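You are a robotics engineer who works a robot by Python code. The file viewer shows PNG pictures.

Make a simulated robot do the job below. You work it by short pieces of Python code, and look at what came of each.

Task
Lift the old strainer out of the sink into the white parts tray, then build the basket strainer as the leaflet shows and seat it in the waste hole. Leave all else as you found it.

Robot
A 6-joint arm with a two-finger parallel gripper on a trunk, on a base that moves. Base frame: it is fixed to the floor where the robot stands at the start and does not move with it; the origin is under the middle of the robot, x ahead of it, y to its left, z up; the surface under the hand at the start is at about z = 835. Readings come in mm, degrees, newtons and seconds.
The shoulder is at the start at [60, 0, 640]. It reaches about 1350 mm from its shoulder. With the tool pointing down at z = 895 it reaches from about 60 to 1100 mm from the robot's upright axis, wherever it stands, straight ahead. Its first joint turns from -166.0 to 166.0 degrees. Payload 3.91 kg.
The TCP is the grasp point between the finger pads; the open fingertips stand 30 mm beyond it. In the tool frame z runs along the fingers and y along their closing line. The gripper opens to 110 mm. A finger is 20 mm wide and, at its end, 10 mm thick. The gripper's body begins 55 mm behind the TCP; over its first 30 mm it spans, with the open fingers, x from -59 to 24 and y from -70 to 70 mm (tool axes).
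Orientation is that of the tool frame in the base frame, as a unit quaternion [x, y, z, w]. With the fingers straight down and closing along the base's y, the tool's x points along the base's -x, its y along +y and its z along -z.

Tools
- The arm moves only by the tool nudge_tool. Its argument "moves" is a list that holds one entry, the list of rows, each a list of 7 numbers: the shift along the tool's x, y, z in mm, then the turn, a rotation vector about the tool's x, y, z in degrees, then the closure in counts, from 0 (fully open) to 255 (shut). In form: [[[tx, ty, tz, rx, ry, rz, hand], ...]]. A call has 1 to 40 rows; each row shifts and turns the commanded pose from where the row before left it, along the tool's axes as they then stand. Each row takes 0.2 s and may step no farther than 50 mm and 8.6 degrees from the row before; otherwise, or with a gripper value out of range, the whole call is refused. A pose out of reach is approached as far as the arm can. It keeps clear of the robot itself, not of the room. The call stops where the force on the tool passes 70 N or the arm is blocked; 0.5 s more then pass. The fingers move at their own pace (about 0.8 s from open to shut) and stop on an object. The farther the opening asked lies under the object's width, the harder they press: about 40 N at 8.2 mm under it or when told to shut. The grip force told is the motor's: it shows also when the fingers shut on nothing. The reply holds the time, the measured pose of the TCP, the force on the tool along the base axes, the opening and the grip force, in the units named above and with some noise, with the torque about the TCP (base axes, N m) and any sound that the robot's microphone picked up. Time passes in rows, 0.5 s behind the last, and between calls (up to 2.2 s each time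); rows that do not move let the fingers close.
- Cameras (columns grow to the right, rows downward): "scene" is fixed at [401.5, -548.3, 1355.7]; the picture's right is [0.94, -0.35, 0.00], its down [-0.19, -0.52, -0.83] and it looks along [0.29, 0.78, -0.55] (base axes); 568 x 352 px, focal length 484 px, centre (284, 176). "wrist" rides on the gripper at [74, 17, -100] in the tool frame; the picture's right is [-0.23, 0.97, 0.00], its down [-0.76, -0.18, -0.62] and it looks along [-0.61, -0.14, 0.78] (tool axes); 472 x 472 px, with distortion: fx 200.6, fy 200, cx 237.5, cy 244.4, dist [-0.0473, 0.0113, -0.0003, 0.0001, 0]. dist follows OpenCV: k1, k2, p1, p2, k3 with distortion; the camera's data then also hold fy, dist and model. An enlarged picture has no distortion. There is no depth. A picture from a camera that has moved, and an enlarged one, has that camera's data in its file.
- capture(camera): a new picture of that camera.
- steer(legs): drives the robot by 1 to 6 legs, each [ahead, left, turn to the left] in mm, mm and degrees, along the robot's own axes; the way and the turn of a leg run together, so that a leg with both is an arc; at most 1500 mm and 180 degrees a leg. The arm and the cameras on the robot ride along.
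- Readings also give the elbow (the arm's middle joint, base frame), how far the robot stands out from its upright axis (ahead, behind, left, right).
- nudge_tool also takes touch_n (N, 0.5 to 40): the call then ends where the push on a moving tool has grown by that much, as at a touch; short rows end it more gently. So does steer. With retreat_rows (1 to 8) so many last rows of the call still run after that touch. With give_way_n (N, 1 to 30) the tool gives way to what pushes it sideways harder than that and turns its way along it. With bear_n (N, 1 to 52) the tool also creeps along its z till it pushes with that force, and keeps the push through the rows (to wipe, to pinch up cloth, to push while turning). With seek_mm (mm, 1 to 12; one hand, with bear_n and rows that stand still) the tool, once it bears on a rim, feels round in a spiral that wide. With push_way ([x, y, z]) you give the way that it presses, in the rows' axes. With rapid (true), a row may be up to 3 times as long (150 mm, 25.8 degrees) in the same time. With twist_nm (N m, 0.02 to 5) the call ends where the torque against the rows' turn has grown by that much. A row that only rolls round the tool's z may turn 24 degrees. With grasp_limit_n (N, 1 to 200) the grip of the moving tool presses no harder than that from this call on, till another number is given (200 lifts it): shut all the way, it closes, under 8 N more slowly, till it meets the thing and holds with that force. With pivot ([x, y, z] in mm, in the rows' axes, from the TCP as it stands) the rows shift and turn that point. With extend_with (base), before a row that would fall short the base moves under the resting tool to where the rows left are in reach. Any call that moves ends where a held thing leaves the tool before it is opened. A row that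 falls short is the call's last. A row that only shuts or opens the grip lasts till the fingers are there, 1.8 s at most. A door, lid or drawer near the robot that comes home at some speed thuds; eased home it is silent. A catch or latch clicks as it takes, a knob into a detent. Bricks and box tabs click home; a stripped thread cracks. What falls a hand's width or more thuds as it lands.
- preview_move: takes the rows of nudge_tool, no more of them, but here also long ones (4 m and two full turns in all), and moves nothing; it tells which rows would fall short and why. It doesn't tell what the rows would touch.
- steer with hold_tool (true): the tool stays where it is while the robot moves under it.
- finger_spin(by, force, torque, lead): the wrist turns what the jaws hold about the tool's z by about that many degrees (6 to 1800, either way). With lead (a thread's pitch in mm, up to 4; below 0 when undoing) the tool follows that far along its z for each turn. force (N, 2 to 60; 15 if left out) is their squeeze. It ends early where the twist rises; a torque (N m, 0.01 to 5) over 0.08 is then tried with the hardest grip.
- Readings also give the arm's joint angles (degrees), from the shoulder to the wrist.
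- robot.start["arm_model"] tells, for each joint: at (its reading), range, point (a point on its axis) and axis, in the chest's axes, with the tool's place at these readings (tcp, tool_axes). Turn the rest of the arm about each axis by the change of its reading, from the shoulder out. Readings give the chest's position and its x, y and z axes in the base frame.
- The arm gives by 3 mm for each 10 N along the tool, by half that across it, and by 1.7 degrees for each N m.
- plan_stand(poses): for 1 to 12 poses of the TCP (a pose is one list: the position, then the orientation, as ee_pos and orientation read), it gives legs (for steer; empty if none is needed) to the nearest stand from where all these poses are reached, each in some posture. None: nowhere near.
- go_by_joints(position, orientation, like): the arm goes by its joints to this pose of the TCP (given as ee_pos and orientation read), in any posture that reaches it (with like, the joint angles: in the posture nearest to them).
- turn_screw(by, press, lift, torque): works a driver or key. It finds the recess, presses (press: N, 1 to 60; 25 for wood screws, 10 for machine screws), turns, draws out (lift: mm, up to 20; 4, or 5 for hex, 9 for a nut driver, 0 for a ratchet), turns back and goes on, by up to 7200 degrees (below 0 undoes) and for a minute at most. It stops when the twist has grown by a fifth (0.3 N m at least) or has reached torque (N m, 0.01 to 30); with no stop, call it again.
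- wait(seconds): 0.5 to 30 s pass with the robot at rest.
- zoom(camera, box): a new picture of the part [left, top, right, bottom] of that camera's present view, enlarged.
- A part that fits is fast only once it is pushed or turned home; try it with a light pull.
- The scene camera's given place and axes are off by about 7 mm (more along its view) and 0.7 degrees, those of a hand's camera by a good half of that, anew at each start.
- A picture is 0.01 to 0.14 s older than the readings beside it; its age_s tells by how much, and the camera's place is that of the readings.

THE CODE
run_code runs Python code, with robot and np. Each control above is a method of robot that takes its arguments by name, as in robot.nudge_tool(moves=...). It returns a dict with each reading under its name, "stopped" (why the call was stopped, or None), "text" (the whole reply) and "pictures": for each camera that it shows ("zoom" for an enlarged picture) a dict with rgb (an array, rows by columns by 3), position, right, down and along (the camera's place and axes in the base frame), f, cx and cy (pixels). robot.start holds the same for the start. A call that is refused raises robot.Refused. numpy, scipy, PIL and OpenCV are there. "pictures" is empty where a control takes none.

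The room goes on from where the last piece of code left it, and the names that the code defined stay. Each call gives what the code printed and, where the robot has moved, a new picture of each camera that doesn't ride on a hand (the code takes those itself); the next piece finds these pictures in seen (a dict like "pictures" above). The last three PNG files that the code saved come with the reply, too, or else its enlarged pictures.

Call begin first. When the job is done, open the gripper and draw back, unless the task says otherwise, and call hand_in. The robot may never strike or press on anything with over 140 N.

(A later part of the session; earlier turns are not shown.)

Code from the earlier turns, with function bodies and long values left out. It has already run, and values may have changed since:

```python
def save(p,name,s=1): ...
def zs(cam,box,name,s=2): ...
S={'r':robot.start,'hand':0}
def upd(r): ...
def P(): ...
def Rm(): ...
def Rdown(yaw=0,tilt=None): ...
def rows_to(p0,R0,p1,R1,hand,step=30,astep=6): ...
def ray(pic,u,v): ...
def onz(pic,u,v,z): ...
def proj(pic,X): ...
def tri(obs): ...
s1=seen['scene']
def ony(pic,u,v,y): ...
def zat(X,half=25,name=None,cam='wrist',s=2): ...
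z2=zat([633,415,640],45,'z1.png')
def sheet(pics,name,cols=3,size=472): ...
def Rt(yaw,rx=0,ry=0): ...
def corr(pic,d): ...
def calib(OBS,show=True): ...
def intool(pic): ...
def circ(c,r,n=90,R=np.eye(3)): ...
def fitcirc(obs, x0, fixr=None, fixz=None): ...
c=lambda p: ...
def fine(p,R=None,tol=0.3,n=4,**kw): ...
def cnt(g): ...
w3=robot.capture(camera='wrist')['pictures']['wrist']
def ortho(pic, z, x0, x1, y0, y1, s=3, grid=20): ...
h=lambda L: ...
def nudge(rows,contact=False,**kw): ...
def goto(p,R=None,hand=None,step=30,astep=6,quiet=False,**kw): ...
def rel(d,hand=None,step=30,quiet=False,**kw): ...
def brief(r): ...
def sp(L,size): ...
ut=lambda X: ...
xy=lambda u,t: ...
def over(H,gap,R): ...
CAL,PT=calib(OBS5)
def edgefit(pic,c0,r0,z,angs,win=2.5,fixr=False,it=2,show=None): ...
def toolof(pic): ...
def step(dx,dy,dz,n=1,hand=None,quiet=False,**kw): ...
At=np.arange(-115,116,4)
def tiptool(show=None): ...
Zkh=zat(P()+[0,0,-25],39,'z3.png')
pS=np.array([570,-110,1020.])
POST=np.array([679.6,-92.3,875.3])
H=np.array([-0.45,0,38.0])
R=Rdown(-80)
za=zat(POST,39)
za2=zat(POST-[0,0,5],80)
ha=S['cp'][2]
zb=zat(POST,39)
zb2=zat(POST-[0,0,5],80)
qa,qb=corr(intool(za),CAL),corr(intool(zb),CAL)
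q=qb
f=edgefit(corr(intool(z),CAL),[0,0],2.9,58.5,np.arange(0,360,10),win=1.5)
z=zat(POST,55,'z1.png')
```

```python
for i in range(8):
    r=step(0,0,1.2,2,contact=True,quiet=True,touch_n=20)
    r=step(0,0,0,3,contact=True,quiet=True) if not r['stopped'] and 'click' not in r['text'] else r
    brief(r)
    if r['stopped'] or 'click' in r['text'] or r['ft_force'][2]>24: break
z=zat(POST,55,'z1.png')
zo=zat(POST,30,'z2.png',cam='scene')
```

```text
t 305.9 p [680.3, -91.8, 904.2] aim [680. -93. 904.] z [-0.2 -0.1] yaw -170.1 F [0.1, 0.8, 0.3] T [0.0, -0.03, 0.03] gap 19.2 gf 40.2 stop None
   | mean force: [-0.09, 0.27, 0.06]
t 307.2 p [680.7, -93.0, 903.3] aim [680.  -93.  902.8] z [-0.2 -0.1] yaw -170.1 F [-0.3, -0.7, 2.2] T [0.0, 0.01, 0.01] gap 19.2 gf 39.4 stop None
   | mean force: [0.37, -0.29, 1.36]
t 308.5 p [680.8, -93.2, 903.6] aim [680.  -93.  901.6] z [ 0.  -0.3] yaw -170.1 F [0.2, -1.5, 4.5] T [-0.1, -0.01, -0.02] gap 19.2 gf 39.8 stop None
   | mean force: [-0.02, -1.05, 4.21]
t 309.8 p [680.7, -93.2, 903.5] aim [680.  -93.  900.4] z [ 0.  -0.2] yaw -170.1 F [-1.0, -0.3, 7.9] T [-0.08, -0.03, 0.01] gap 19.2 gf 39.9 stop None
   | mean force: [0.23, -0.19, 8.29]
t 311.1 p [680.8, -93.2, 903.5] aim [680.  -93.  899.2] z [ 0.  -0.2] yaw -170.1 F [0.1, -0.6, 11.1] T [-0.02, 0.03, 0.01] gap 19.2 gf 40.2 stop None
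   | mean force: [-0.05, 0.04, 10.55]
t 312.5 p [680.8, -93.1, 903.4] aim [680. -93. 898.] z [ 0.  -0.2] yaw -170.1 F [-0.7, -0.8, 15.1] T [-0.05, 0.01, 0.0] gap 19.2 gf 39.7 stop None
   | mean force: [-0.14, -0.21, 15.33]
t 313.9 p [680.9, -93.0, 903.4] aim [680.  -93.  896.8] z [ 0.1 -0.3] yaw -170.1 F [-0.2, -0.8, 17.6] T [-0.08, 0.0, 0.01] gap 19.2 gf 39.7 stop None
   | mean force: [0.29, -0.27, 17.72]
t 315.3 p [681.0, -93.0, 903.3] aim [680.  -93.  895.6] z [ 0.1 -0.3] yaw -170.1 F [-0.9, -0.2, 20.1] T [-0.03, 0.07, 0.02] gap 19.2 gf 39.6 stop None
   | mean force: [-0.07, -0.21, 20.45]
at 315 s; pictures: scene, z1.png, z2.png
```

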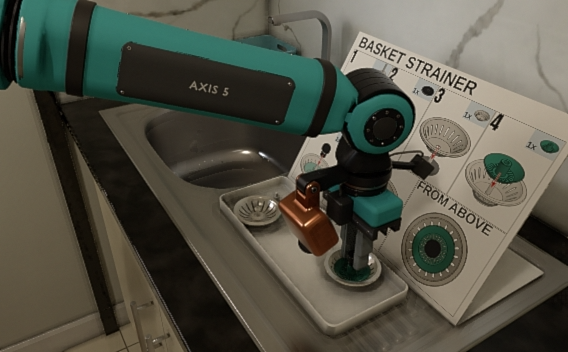

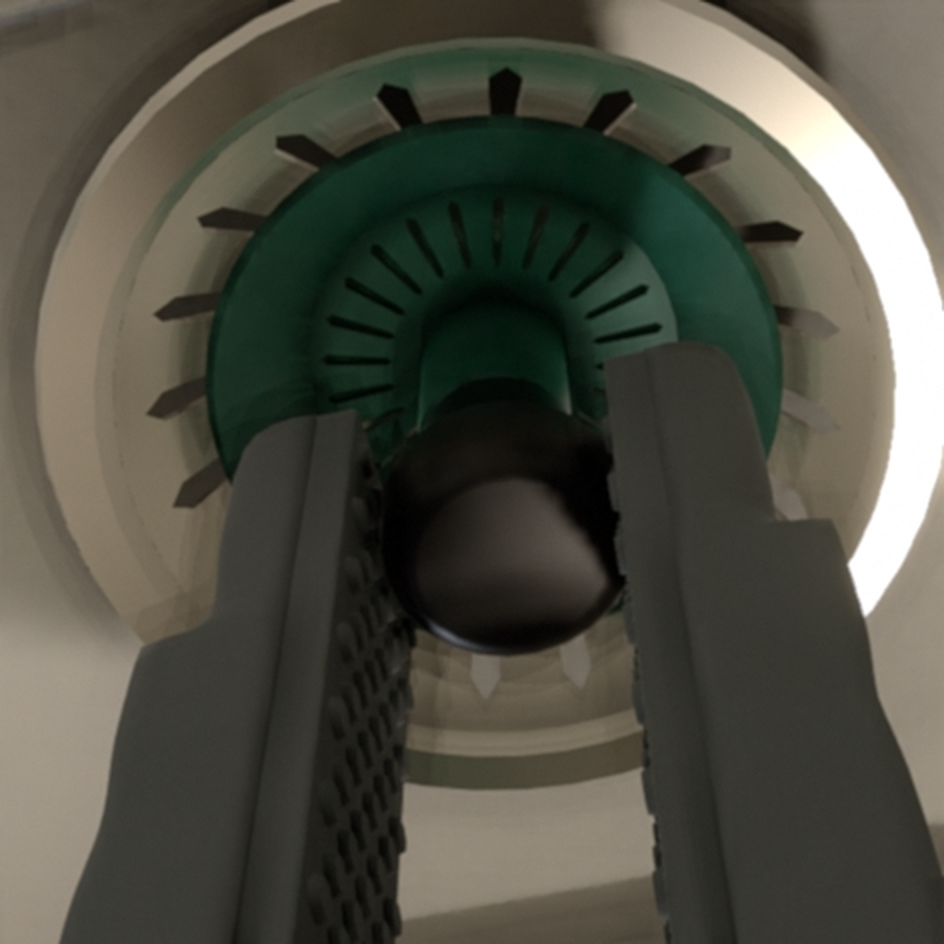

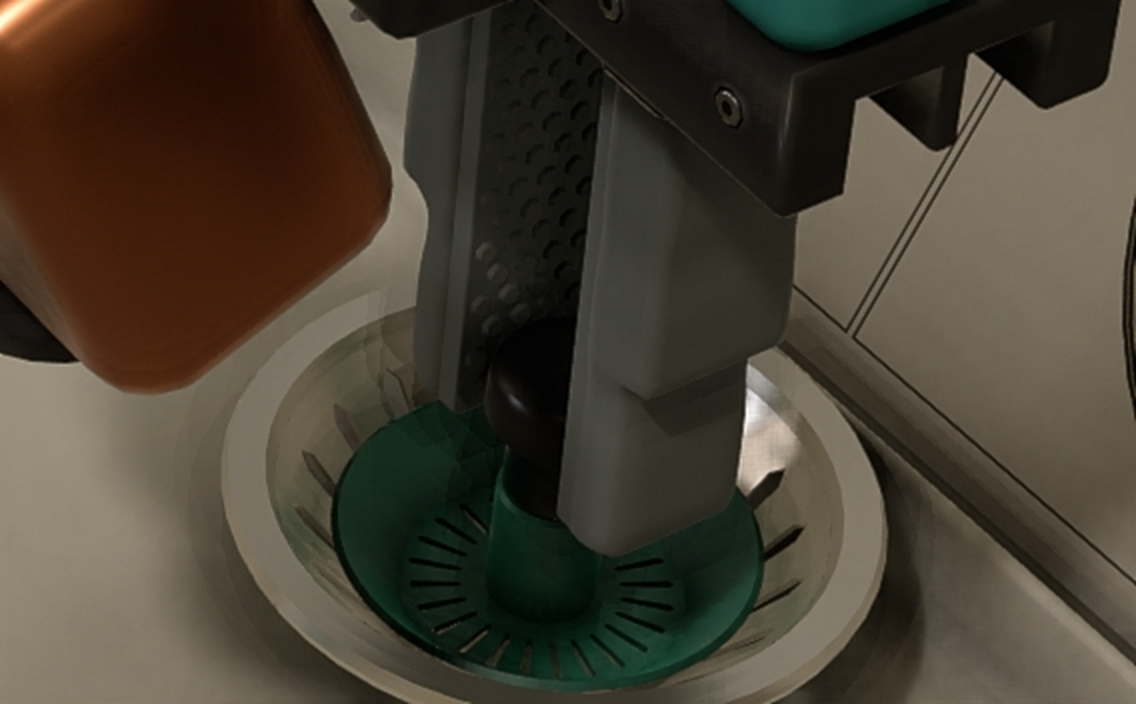

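```python
def rimfit(name=None):
    z=zat(P()+[0,0,-35],85,name)
    f=edgefit(corr(intool(z),CAL),[0,0],41.1,39.0,At,win=3.5); print('rim in tool',f); return f
rimfit()
r=step(0,0,-7.7,5,contact=True); rimfit()
r=step(0,0,-4,4,contact=True); step(0,0,0,3); rimfit('z1.png')
zo=zat(POST,30,'z2.png',cam='scene')
```

```text
rim in tool (array([-0.14, -1.12, 40.98]), 0.1512770214554635)
t 316.5 p [680.1, -92.6, 904.4] aim [680.  -93.  903.3] z [-0.1 -0.2] yaw -170.1 F [0.2, -0.7, 5.4] T [-0.04, 0.04, -0.01] gap 19.2 gf 39.4 stop None
rim in tool (array([-0.33, -1.15, 41.08]), 0.14067373700680008)
t 317.7 p [680.9, -94.0, 907.3] aim [680.  -93.  907.3] z [-0.2 -0.1] yaw -170.2 F [-0.2, 0.6, -0.9] T [0.0, 0.02, 0.01] gap 19.2 gf 39.7 stop None
t 318.3 p [680.9, -94.0, 907.5] aim [680.2 -93.2 907.3] z [-0.2 -0.1] yaw -170.2 F [0.3, -0.9, -0.7] T [0.02, 0.0, -0.03] gap 19.2 gf 39.5 stop None
   | mean force: [0.12, 0.2, -0.93]
rim in tool (array([-0.68, -1.83, 41.07]), 0.20263639753387253)
at 318 s; pictures: scene, z1.png, z2.png
```

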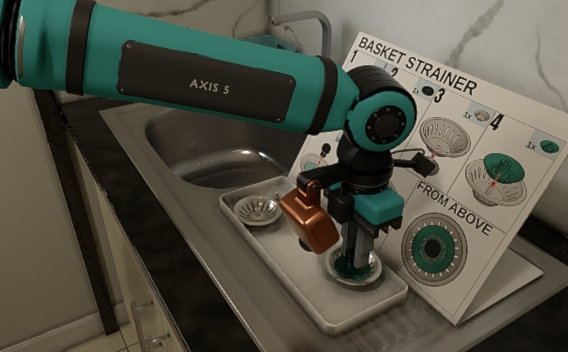

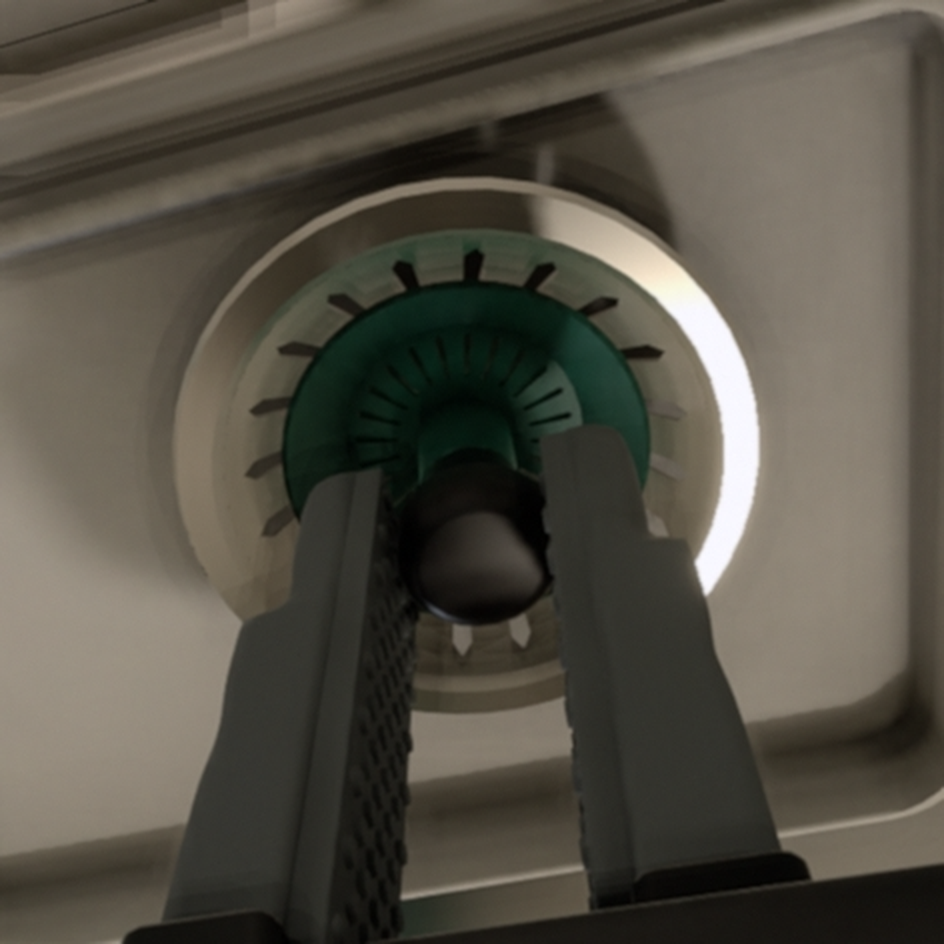

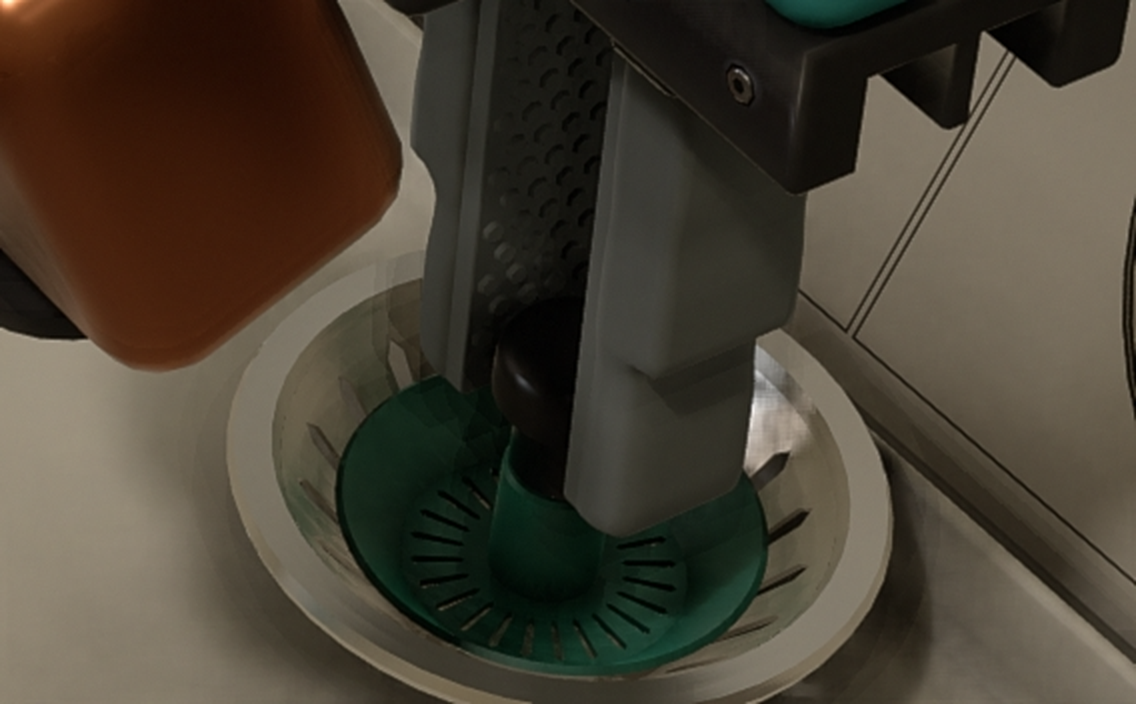

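```python
r=step(0,0,4,4,contact=True)
r=step(0,0,8,8,contact=True); r=step(0,0,0,3,contact=True)
if r['ft_force'][2]<27:
    r=step(0,0,3,4,contact=True); r=step(0,0,0,3,contact=True)
rimfit()
r=step(0,0,-(903.5-S['cp'][2]),6,contact=True)
r=step(0,0,-15,5); step(0,0,0,3); rimfit('z1.png')
zo=zat(POST,34,'z2.png',cam='scene')
```

```text
t 319.3 p [680.7, -93.0, 904.7] aim [680.2 -93.2 903.3] z [-0.2 -0.1] yaw -170.2 F [-0.4, 0.5, 1.5] T [-0.02, -0.03, 0.0] gap 19.2 gf 39.5 stop None
t 321.1 p [678.8, -93.2, 902.3] aim [680.2 -93.2 895.3] z [-0.1 -0.4] yaw -170.1 F [-2.8, 2.3, 19.5] T [-0.11, 0.08, 0.0] gap 19.2 gf 39.6 stop None
t 321.8 p [679.2, -93.2, 902.2] aim [680.2 -93.2 895.3] z [-0.1 -0.2] yaw -170.1 F [-1.6, 1.8, 18.8] T [-0.05, 0.11, -0.01] gap 19.2 gf 40.1 stop None
   | mean force: [-2.72, 1.64, 19.74]
t 322.7 p [679.0, -93.3, 901.9] aim [680.1 -93.3 892.3] z [ 0.  -0.1] yaw -170.1 F [-0.4, 2.3, 26.5] T [0.02, -0.02, -0.02] gap 19.2 gf 40.0 stop None
t 323.4 p [678.9, -93.4, 901.9] aim [680.1 -93.3 892.3] z [ 0.1 -0.1] yaw -170.1 F [1.0, 1.8, 27.3] T [0.02, 0.0, 0.0] gap 19.2 gf 39.5 stop None
   | mean force: [0.58, 2.15, 27.07]
rim in tool (array([-0.49, -0.75, 41.16]), 0.1478000381222273)
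t 324.9 p [680.5, -93.1, 903.0] aim [680.2 -93.2 903.5] z [-0.1 -0.1] yaw -170.2 F [0.6, 2.0, 2.0] T [0.03, -0.02, 0.04] gap 19.2 gf 39.8 stop None
t 326.3 p [679.6, -93.6, 919.0] aim [680.1 -93.3 918.6] z [-0.2 -0.1] yaw -170.2 F [0.4, -0.4, -1.1] T [-0.01, 0.0, -0.03] gap 19.2 gf 40.1 stop None
t 327.0 p [679.6, -93.6, 919.1] aim [680.  -93.3 918.7] z [-0.1 -0.1] yaw -170.2 F [0.1, -1.0, -0.4] T [0.0, -0.02, -0.01] gap 19.2 gf 40.1 stop None
   | mean force: [0.01, 0.1, -0.81]
rim in tool (array([-1.6 , -1.11, 41.2 ]), 0.2099231116750211)
at 327 s; pictures: scene, z1.png, z2.png
```

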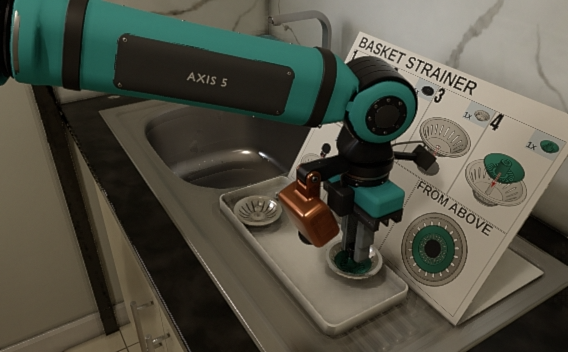

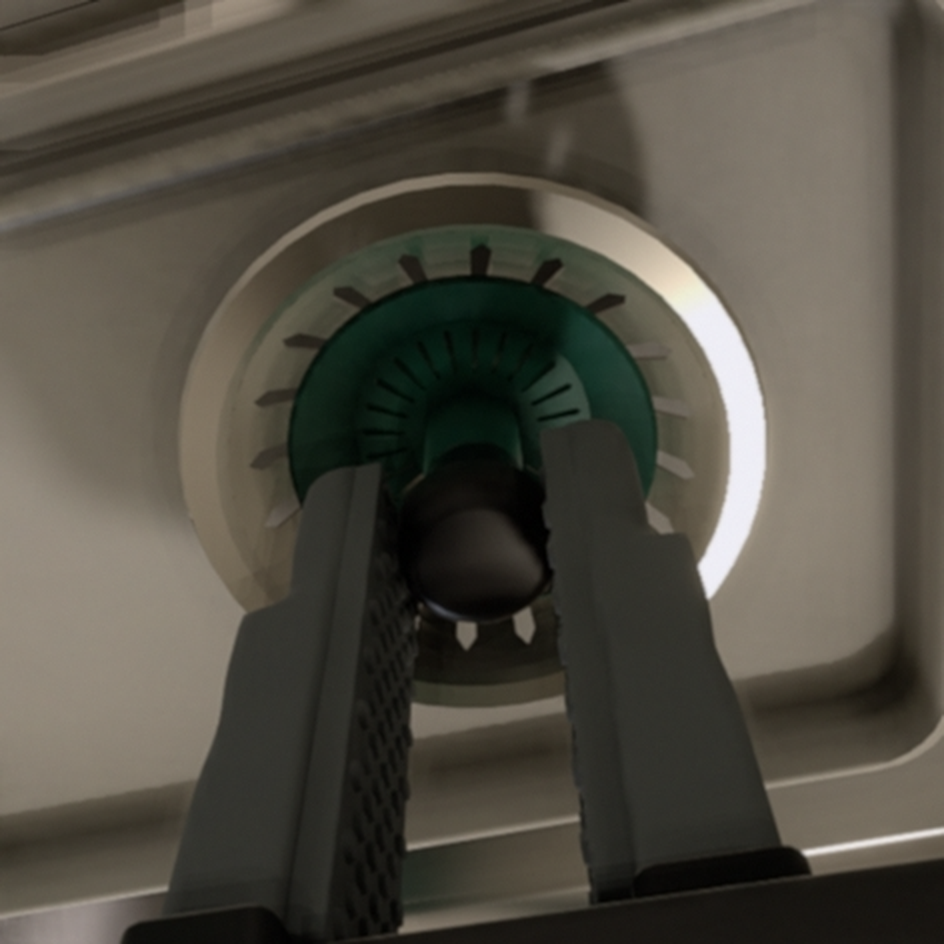

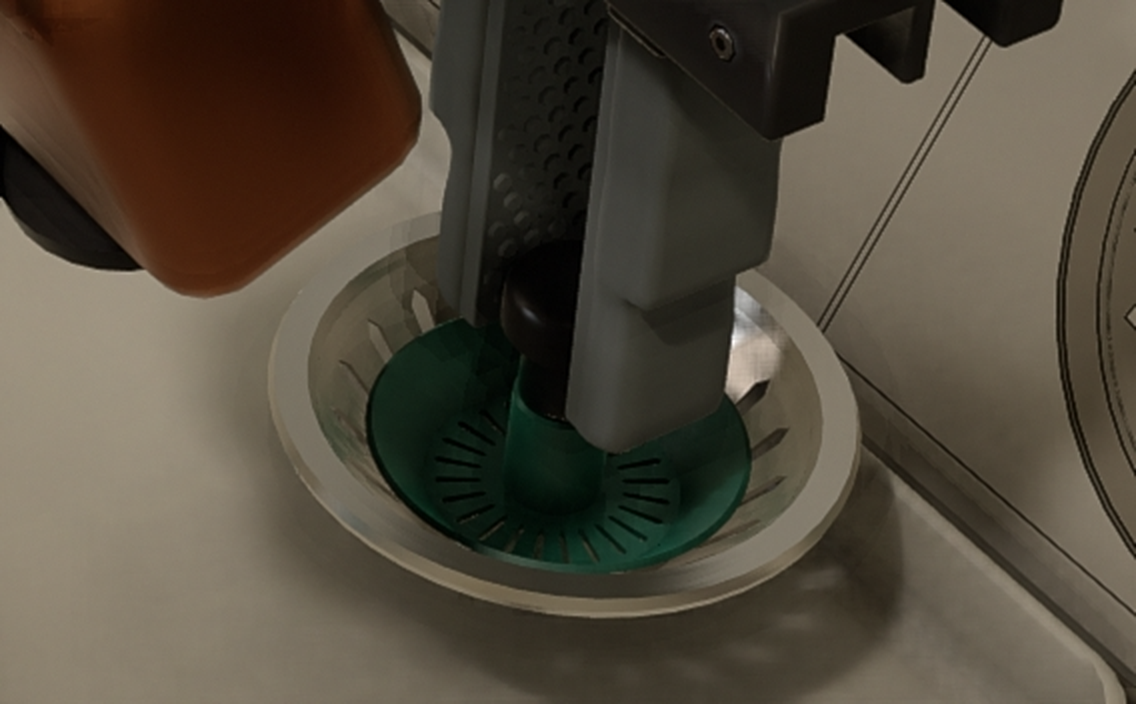

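```python
goto([650,-80,965],Rdown(-150),step=12)
goto([615,-50,985],Rdown(-85),step=12,astep=5)
pS=np.array([610,-30,985.])
v=np.array(s1['position'])-pS; az=np.degrees(np.arctan2(-v[1],-v[0])); el=np.degrees(np.arctan2(v[2],np.hypot(*v[:2]))); print(az,el)
goto(pS,Rdown(az-90),step=12,astep=5)
Rv=Rt(az-90,el,0)
goto(pS,Rv,astep=3)
Zks=zat(P()+Rm()[:,2]*40,32,'z1.png',cam='scene')
goto(pS,Rdown(az-90),astep=3)
rimfit('z2.png')
```

```text
t 328.7 p [649.6, -79.1, 964.0] aim [649.9 -79.8 964.8] z [ 0.  -0.1] yaw -150.0 F [-0.5, -0.1, -1.3] T [0.0, -0.03, -0.03] gap 19.2 gf 39.9 stop None
t 332.0 p [613.7, -50.8, 984.6] aim [614.7 -50.2 984.9] z [0.1 0.1] yaw -85.2 F [-0.5, -0.3, -0.4] T [0.02, -0.01, 0.01] gap 19.2 gf 39.8 stop None
68.08622732077478 33.566085521443505
t 335.2 p [609.5, -30.0, 985.7] aim [609.9 -30.  985.1] z [0.2 0.2] yaw -21.8 F [0.3, 0.8, -0.7] T [-0.01, 0.05, -0.04] gap 19.2 gf 39.9 stop None
t 338.1 p [609.7, -29.8, 986.1] aim [609.9 -30.  985.2] z [-11.5 -29.4] yaw -21.9 F [0.4, 0.3, -0.7] T [0.03, -0.02, 0.02] gap 19.2 gf 40.2 stop None
t 340.9 p [610.7, -30.4, 984.8] aim [610.1 -30.1 985. ] z [0. 0.] yaw -21.7 F [0.3, -0.1, -0.9] T [-0.03, 0.01, 0.01] gap 19.2 gf 40.0 stop None
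rim in tool (array([-0.81, -0.77, 41.17]), 0.08202679439542493)
at 341 s; pictures: scene, z1.png, z2.png
```

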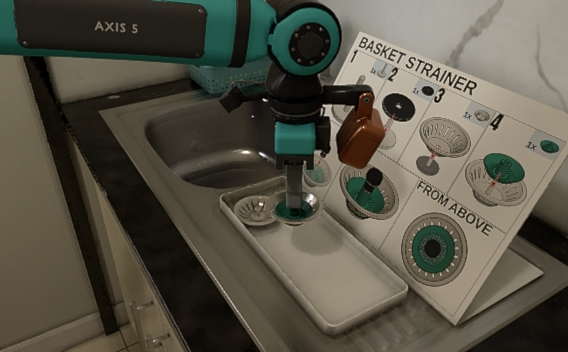

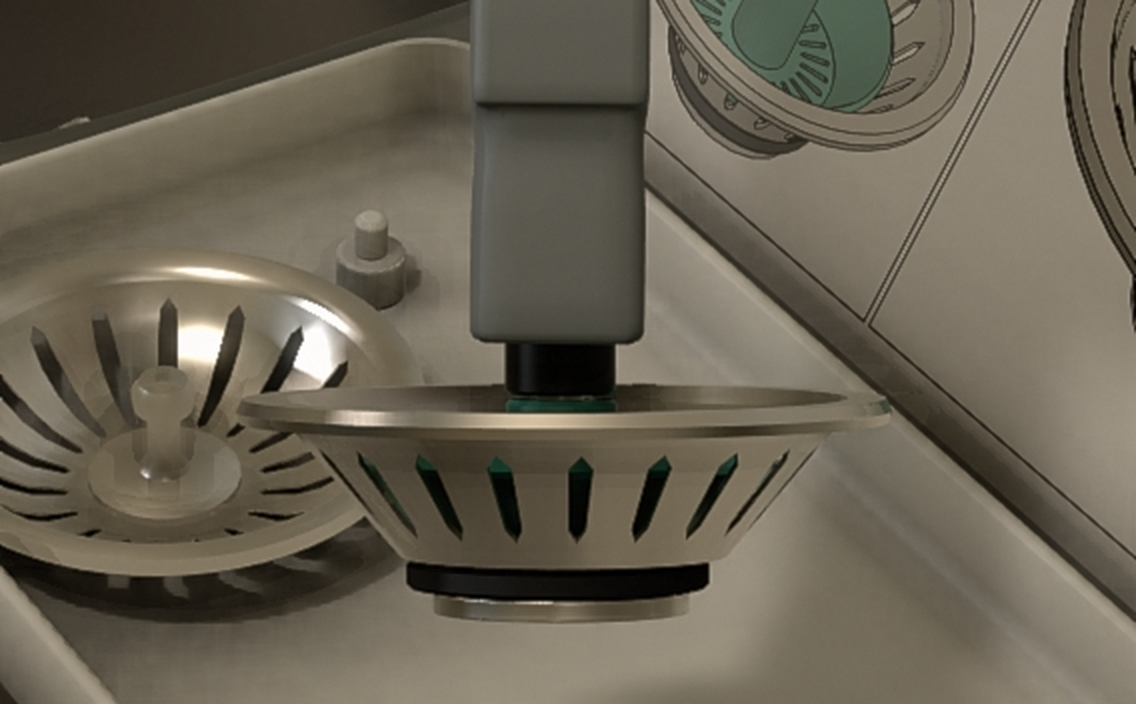

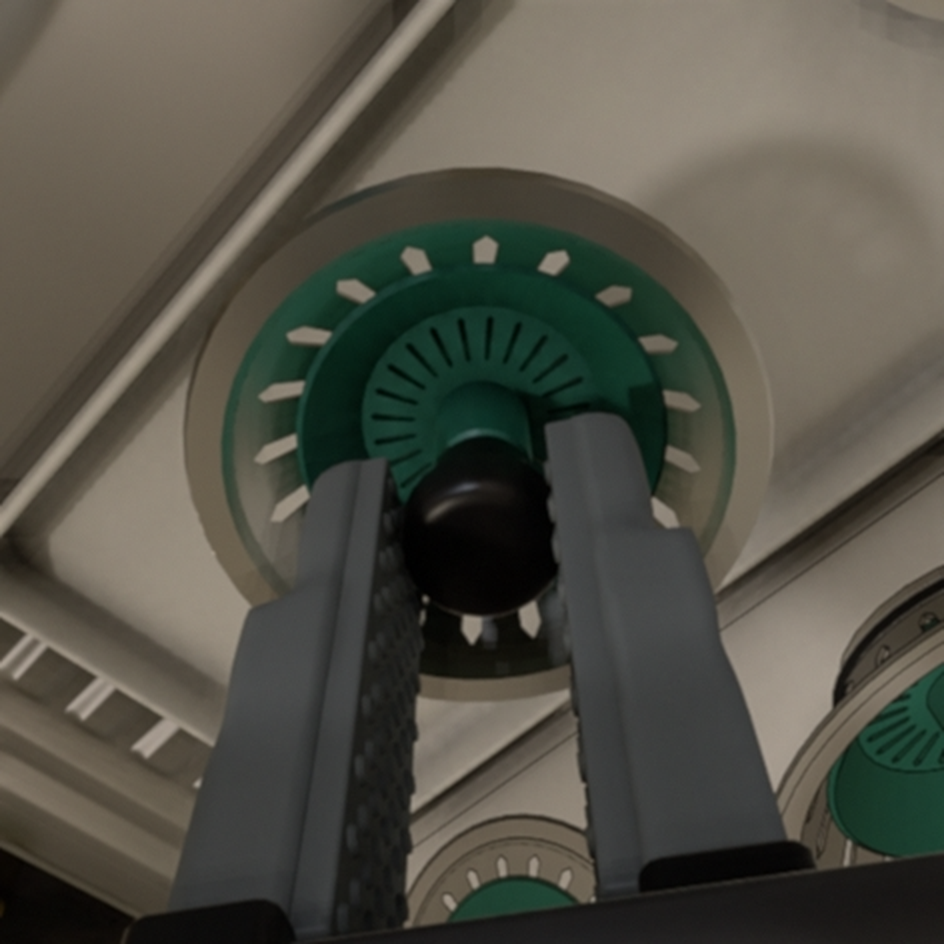

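```python
goto([560,130,985],Rdown(10),step=18)
goto([555,380,960],Rdown(10),step=18)
goto([570,370,830],Rdown(10),step=15)
goto([630,335,770],Rdown(10),step=12,touch_n=15)
step(0,0,0,2)
Zd=zat([631,414.3,630],60,'z1.png')
w=robot.capture(camera='wrist')['pictures']['wrist']; save(w,'w.png',2)
```

```text
t 343.7 p [560.6, 130.2, 985.7] aim [560.1 130.  985.1] z [0.2 0.1] yaw 10.2 F [0.4, -0.9, -0.9] T [0.0, 0.0, 0.0] gap 19.2 gf 40.2 stop None
t 347.6 p [552.7, 380.8, 959.8] aim [554.5 380.2 960. ] z [0.1 0. ] yaw 10.2 F [-0.4, 1.3, -1.4] T [-0.01, -0.02, 0.02] gap 19.2 gf 40.2 stop None
t 350.1 p [570.9, 368.6, 831.5] aim [570.2 369.7 830.3] z [0.1 0. ] yaw 10.1 F [-0.4, 0.5, -0.8] T [0.02, -0.01, 0.0] gap 19.2 gf 40.0 stop None
t 354.3 p [628.9, 333.0, 770.8] aim [629.8 334.6 770.2] z [0.1 0. ] yaw 10.1 F [-0.2, -0.5, -1.0] T [-0.03, 0.01, 0.0] gap 19.2 gf 40.4 stop None
t 354.7 p [628.9, 333.0, 770.7] aim [629.6 334.3 770.3] z [0.1 0. ] yaw 10.2 F [-0.6, 0.1, -0.3] T [0.02, 0.0, -0.01] gap 19.2 gf 40.2 stop None
   | mean force: [0.09, 0.19, -1.03]
at 355 s; pictures: scene, z1.png, w.png
```

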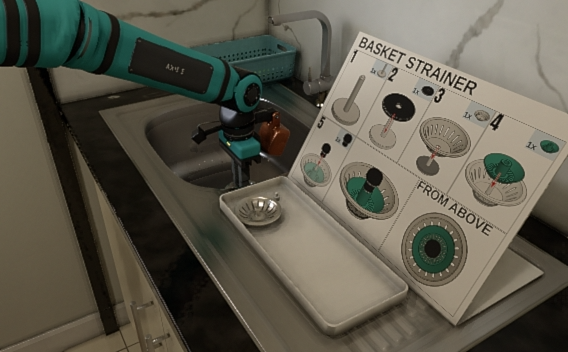

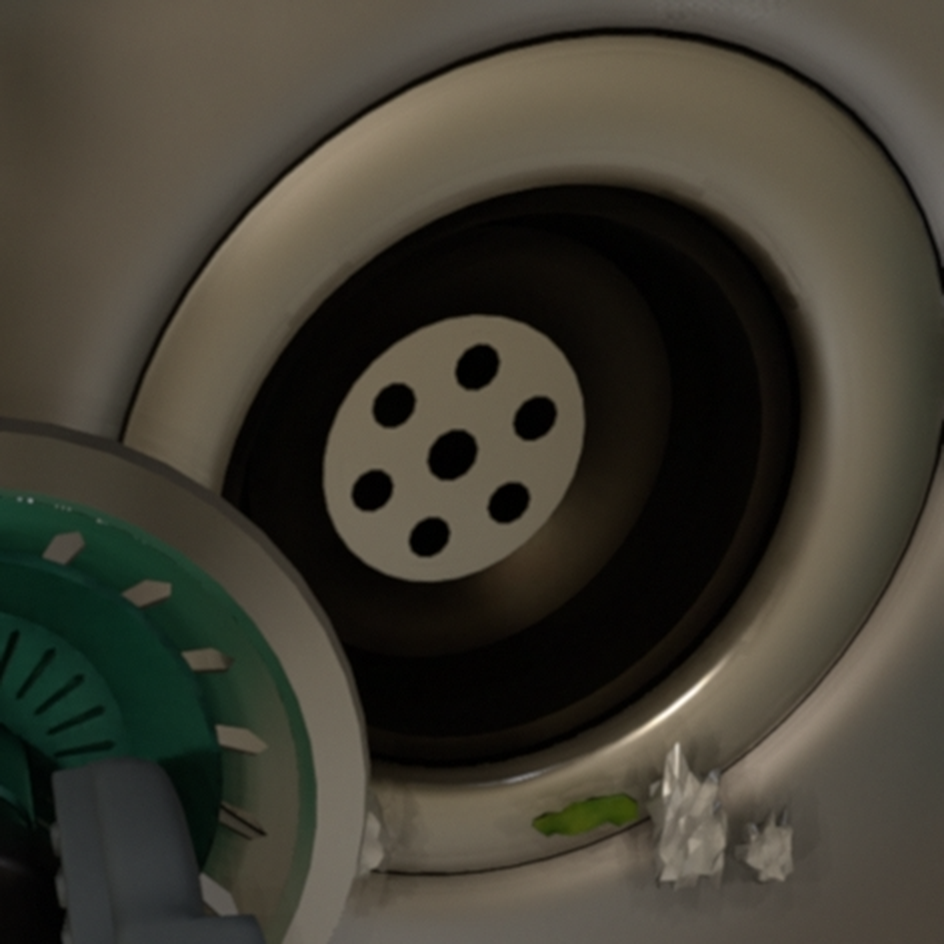

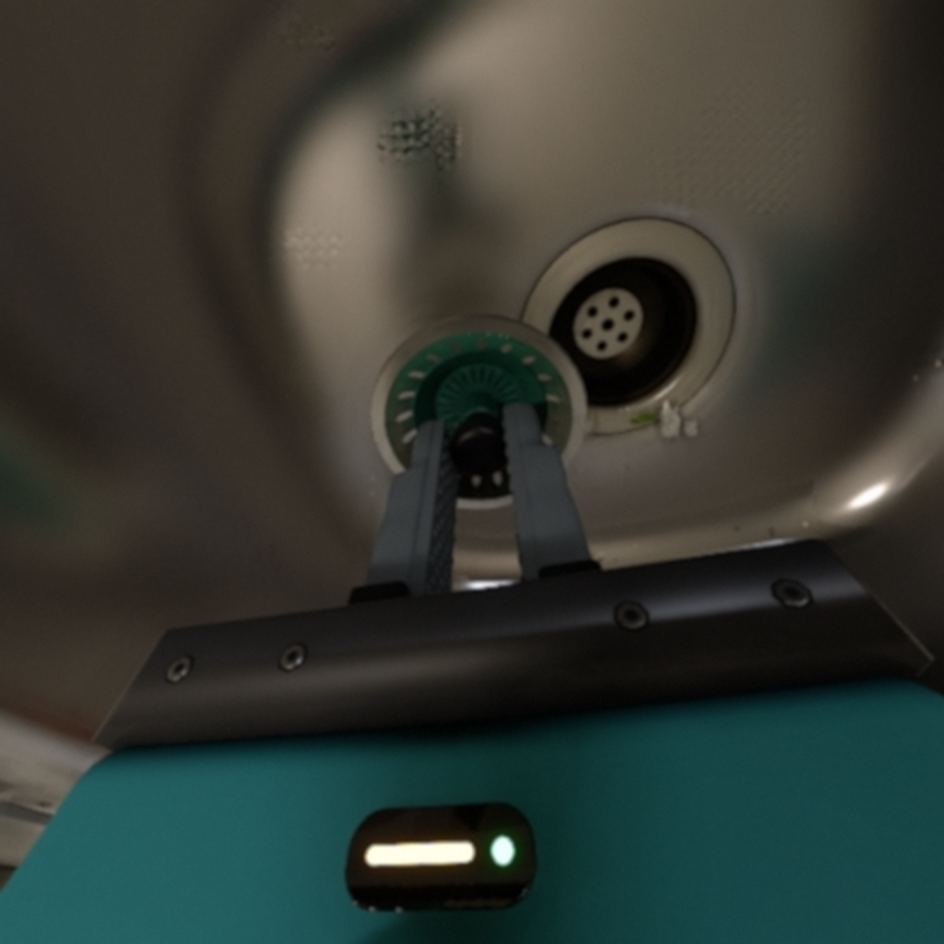

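```python
DR=np.array([631.1,414.1,641.])
print(fitcirc([(c(Zd),h([(125,435),(300,160),(620,32),(880,150),(900,570),(430,874)])),(c(z2),h([(485,60),(82,440),(877,430),(480,823)]))],[631,414,641,60]))
print(tri([(c(Zd),452/2,454/2),(c(w3),750/2,323/2)]))
R=Rdown(10)
goto([630.4,414.7,745],R,step=12,touch_n=15)
goto([630.4,414.7,700],R,step=5,touch_n=6)
step(0,0,0,2)
def drainfit(name=None):
    z=zat(P()+[0,0,-45],110)
    q=corr(intool(z),CAL)
    f=edgefit(q,[0,0],60,S['cp'][2]-641.5,At,win=3.5,show=name); g=edgefit(q,[-0.8,-0.7],41.1,39.0,At,win=1.5)
    print('flange',f,'rim',g); return f[0],g[0]
f,g=drainfit('z1.png')
```

```text
(array([630.25, 414.05, 647.25,  58.09]), array([-0.41, -0.16, -0.41, -0.69,  0.52,  0.29,  0.95,  0.5 , -0.09, -0.51]))
(array([631.41, 414.9 , 611.11]), [0.17, 0.17])
t 358.6 p [629.6, 416.0, 746.3] aim [630.2 415.  745.3] z [ 0.2 -0.1] yaw 10.3 F [0.4, 0.3, -0.6] T [-0.02, -0.01, 0.02] gap 19.2 gf 40.4 stop None
t 361.2 p [630.2, 414.6, 700.1] aim [630.4 414.7 700. ] z [0.2 0. ] yaw 10.3 F [-0.3, -0.8, -1.1] T [0.0, 0.01, 0.01] gap 19.2 gf 40.1 stop None
t 361.7 p [630.5, 414.1, 700.4] aim [630.4 414.6 700.1] z [0.2 0. ] yaw 10.3 F [0.9, -0.2, -1.2] T [0.01, 0.0, 0.01] gap 19.2 gf 39.9 stop None
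   | mean force: [0.01, 0.24, -0.85]
flange (array([-1.6 , -1.64, 59.94]), 0.08729539518661866) rim (array([-0.48, -0.88, 41.4 ]), 0.13608176010333395)
at 362 s; pictures: scene, z1.png
```

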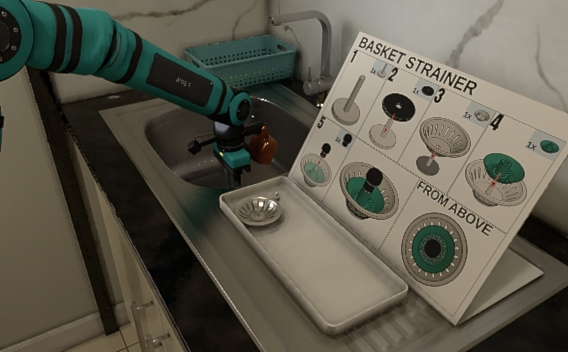

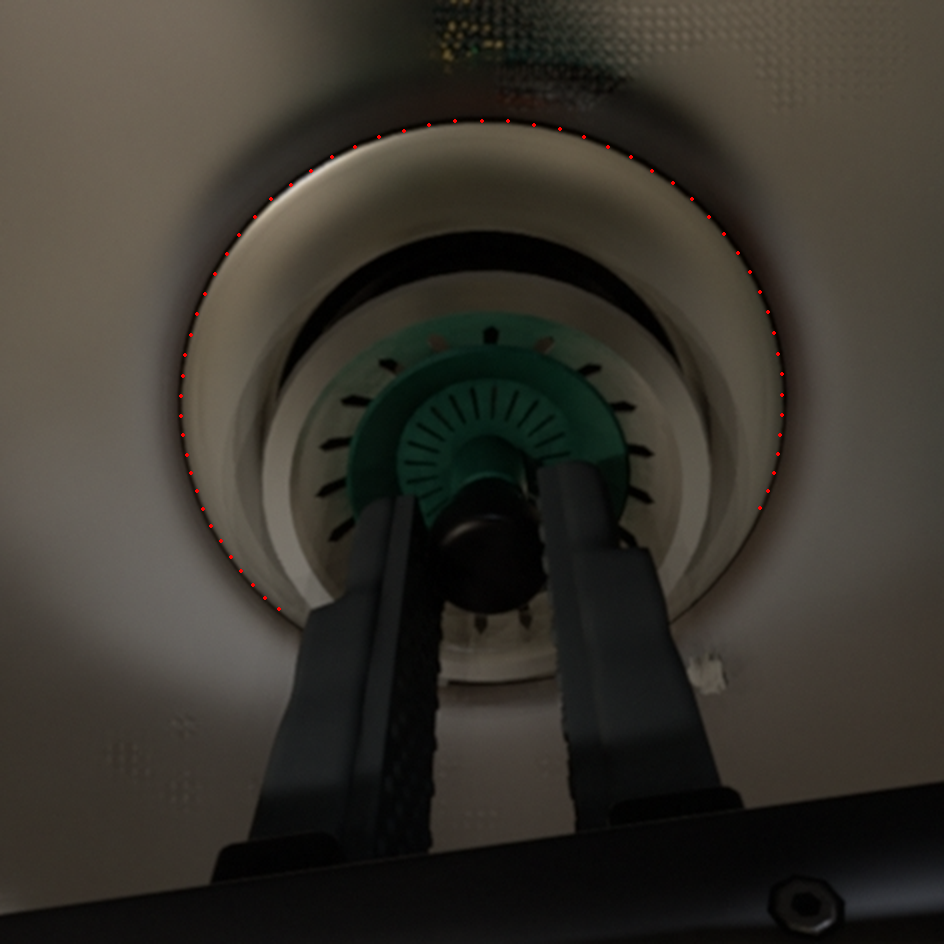

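```python
step(-0.5,-0.8,0,quiet=True)
r=step(0,0,15,6,touch_n=5)
f,g=drainfit('z3.png')
if not r['stopped']:
    r=step(0,0,16,16,touch_n=5)
r=step(0,0,0,3,contact=True)
f,g=drainfit()
z=zat(P()+[0,0,-40],100,'z1.png')
```

```text
t 363.9 p [631.0, 413.1, 684.4] aim [631.  413.8 685. ] z [0.2 0. ] yaw 10.3 F [-0.1, -0.2, 0.0] T [-0.01, 0.01, 0.01] gap 19.2 gf 39.7 stop None
flange (array([-1.21, -0.6 , 59.95]), 0.08243727899005293) rim (array([-0.54, -0.76, 41.4 ]), 0.12254739844471274)
t 367.0 p [630.7, 414.4, 677.6] aim [630.9 414.1 677.6] z [0.2 0. ] yaw 10.3 F [-0.3, -0.6, -0.5] T [0.02, 0.02, 0.0] gap 19.2 gf 39.8 stop stopped in row 13: the force on the tool changed by as much as was asked; the commanded pose now lies on the row's line, as far along as the tool got
   | stopped in row 13: the force on the tool changed by as much as was asked; the commanded pose now lies on the row's line, as far along as the tool got
t 367.6 p [630.7, 414.3, 677.7] aim [630.9 414.1 677.6] z [0.2 0. ] yaw 10.3 F [0.0, 1.0, -0.9] T [0.0, -0.01, 0.03] gap 19.2 gf 40.1 stop None
   | mean force: [0.17, 0.29, -0.75]
flange (array([-1.55, -0.91, 60.57]), 0.07020921994387663) rim (array([-1.03, -0.88, 41.44]), 0.13936656140216996)
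at 368 s; pictures: scene, z3.png, z1.png
```

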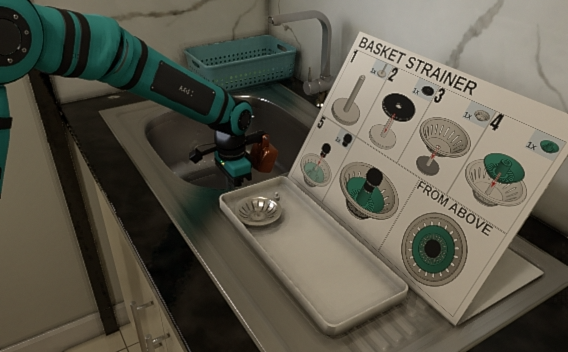

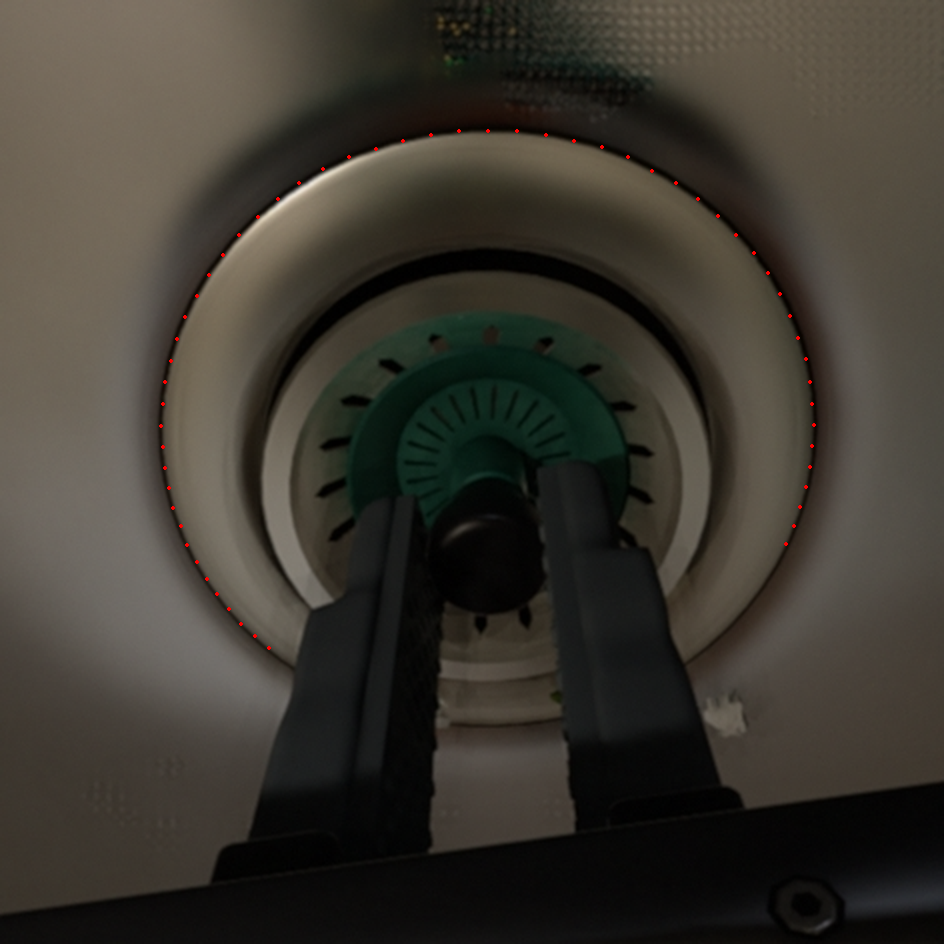

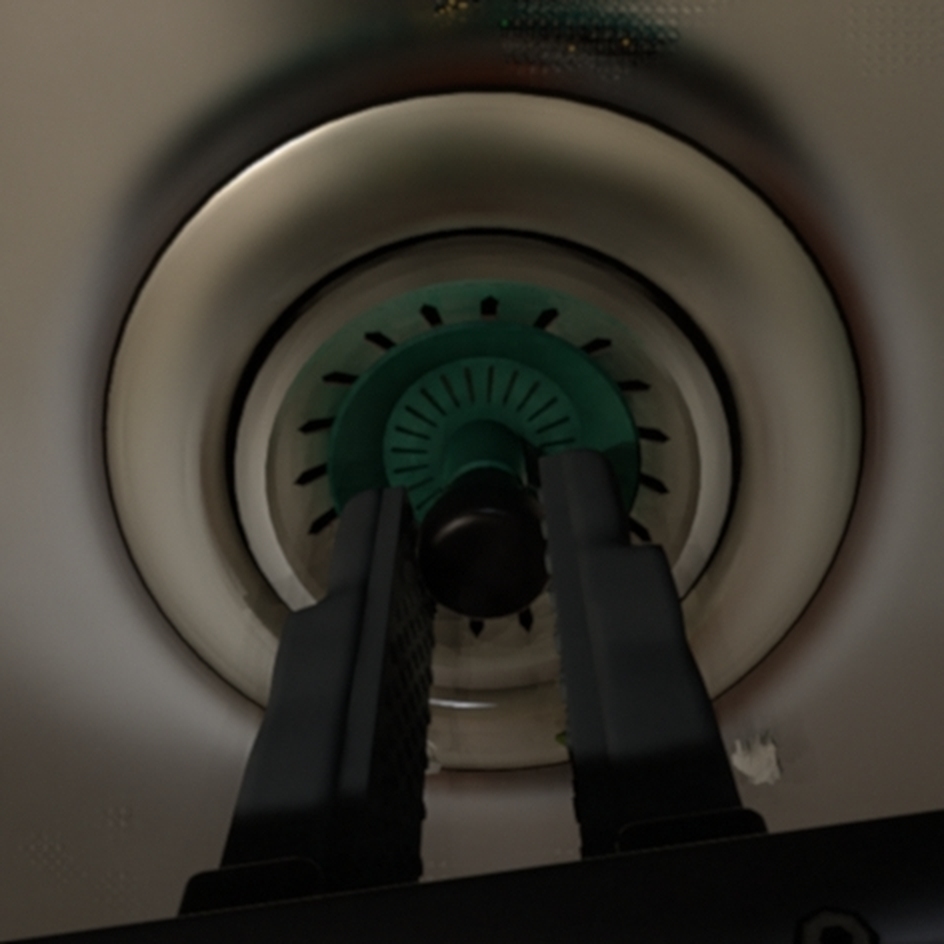

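```python
r=step(0,0,4,4,contact=True); r=step(0,0,0,3,contact=True)
f,g=drainfit()
Fz=r['ft_force'][2]
if Fz>5:
    r=step(0,0,-3,3,contact=True)
    r=step(0,0,0,4,hand=cnt(27),contact=True)
    r=step(0,0,0,2,hand=cnt(40),contact=True)
    r=step(0,0,-45,8)
    r=goto([628,414,765],Rdown(10),hand=0,step=12); step(0,0,0,3)
    Zf=zat([631,414.3,641],55,'z1.png')
```

```text
t 368.5 p [630.3, 414.4, 677.4] aim [630.9 414.1 673.6] z [0.3 0. ] yaw 10.3 F [1.1, -1.2, 8.6] T [0.03, 0.0, -0.03] gap 19.2 gf 40.2 stop None
t 369.2 p [630.3, 414.5, 677.4] aim [630.9 414.1 673.6] z [0.3 0. ] yaw 10.3 F [1.1, -0.6, 7.5] T [-0.03, 0.01, 0.0] gap 19.2 gf 39.9 stop None
   | mean force: [1.18, -0.66, 7.93]
flange (array([ 0.11, -0.64, 58.9 ]), 0.0597112108372464) rim (array([-1.38, -0.93, 41.51]), 0.1306728644998998)
t 369.9 p [630.6, 414.5, 677.3] aim [630.9 414.1 676.6] z [0.1 0. ] yaw 10.3 F [-0.1, 0.0, 4.8] T [0.04, 0.05, -0.04] gap 19.2 gf 39.8 stop None
t 371.5 p [630.8, 413.4, 676.4] aim [630.9 414.1 676.6] z [ 0.1 -0.1] yaw 10.3 F [0.3, 0.2, -0.4] T [-0.01, 0.0, -0.01] gap 27.0 gf 0.0 stop None
   | mean force: [-0.17, -0.17, -0.14]
t 372.3 p [631.2, 413.2, 676.9] aim [630.9 414.1 676.6] z [ 0.  -0.1] yaw 10.2 F [-0.2, -0.3, 0.3] T [0.03, 0.0, -0.02] gap 40.3 gf 0.0 stop None
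   | mean force: [0.04, 0.16, 0.23]
t 374.4 p [630.4, 413.6, 720.0] aim [630.6 413.9 721.1] z [ 0.1 -0.1] yaw 10.2 F [-0.1, 0.1, 0.1] T [-0.01, -0.04, 0.04] gap 40.3 gf 0.1 stop None
t 375.6 p [627.1, 413.5, 765.3] aim [627.8 413.9 765.1] z [ 0.  -0.1] yaw 9.9 F [-0.7, 0.4, 0.3] T [0.0, -0.02, -0.02] gap 109.9 gf 0.1 stop None
t 376.3 p [627.2, 413.3, 765.5] aim [627.7 413.8 765.2] z [-0.1 -0.1] yaw 9.9 F [-0.5, 0.3, -0.1] T [0.03, 0.01, -0.02] gap 109.9 gf 0.0 stop None
   | mean force: [-0.03, 0.05, 0.16]
at 376 s; pictures: scene, z1.png
```

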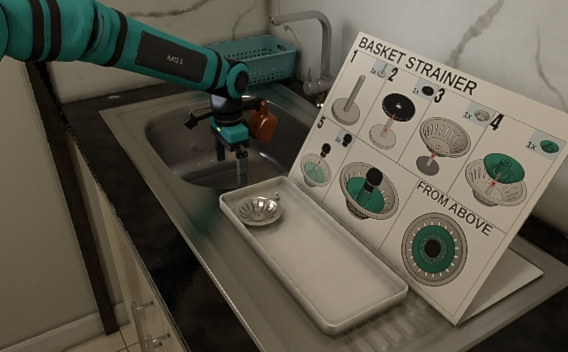

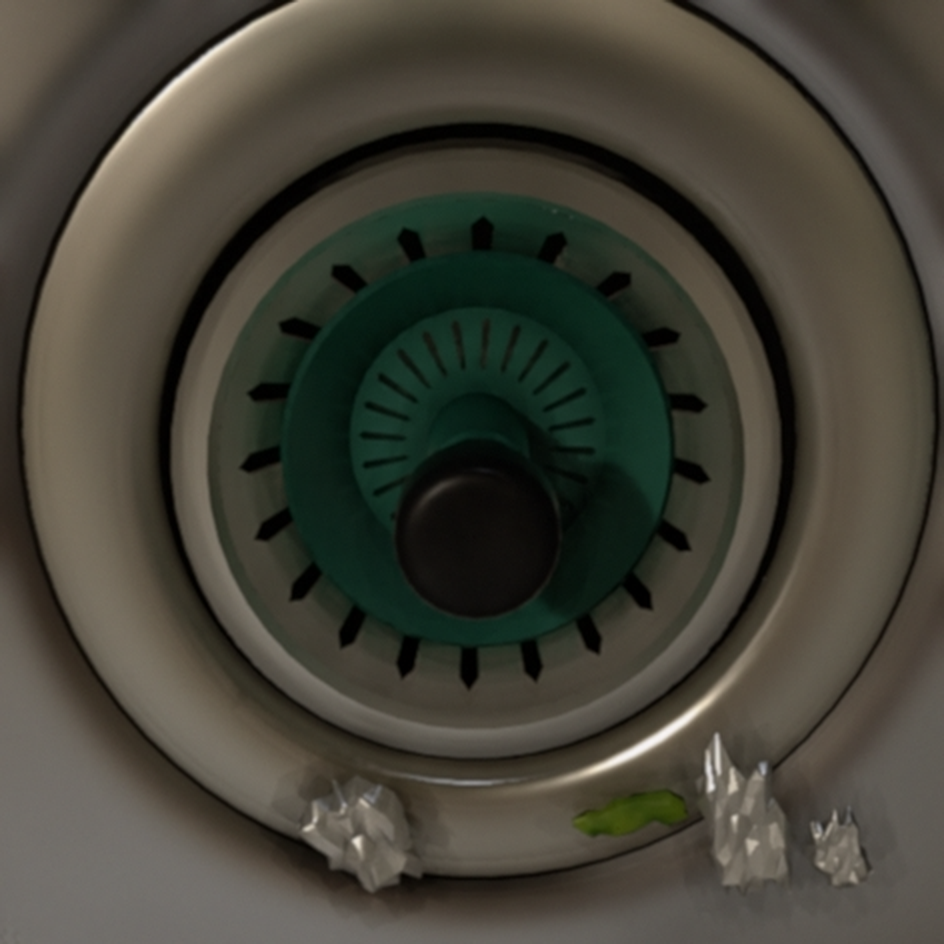

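```python
F=[Zf]
for yaw in (-70,-140):
    goto([631,414,765],Rdown(yaw),astep=8); step(0,0,0,3,quiet=True)
    F.append(zat([631,414.3,641],55))
goto([631,414,765],Rdown(-60),astep=8,quiet=True);goto([631,414,765],Rdown(20),astep=8,quiet=True)
goto([631,414,765],Rdown(100),astep=8); step(0,0,0,3,quiet=True)
F.append(zat([631,414.3,641],55))
sheet(F,'z1.png',2,700)
```

```text
t 378.9 p [631.6, 414.1, 763.7] aim [631.1 414.  764.7] z [-0.1  0.2] yaw -70.2 F [0.1, -0.4, -0.3] T [-0.02, 0.02, 0.01] gap 109.9 gf 0.1 stop None
t 381.9 p [632.6, 413.1, 765.7] aim [631.3 413.8 765.1] z [-0.2 -0.1] yaw -137.0 F [0.3, 0.7, -0.1] T [-0.01, -0.01, -0.04] gap 109.9 gf 0.1 stop None
   | out of reach, approached as far as the arm can: row 9 (row 9: joint 6 at its end (1 is at the shoulder); short by 1.0 mm and 3.0 degrees)
t 390.7 p [631.6, 414.3, 766.1] aim [631.1 414.1 765.2] z [-0.1  0.2] yaw 101.4 F [-0.7, -0.1, 0.4] T [0.0, 0.04, 0.0] gap 109.9 gf 0.1 stop None
at 391 s; pictures: scene, z1.png
```

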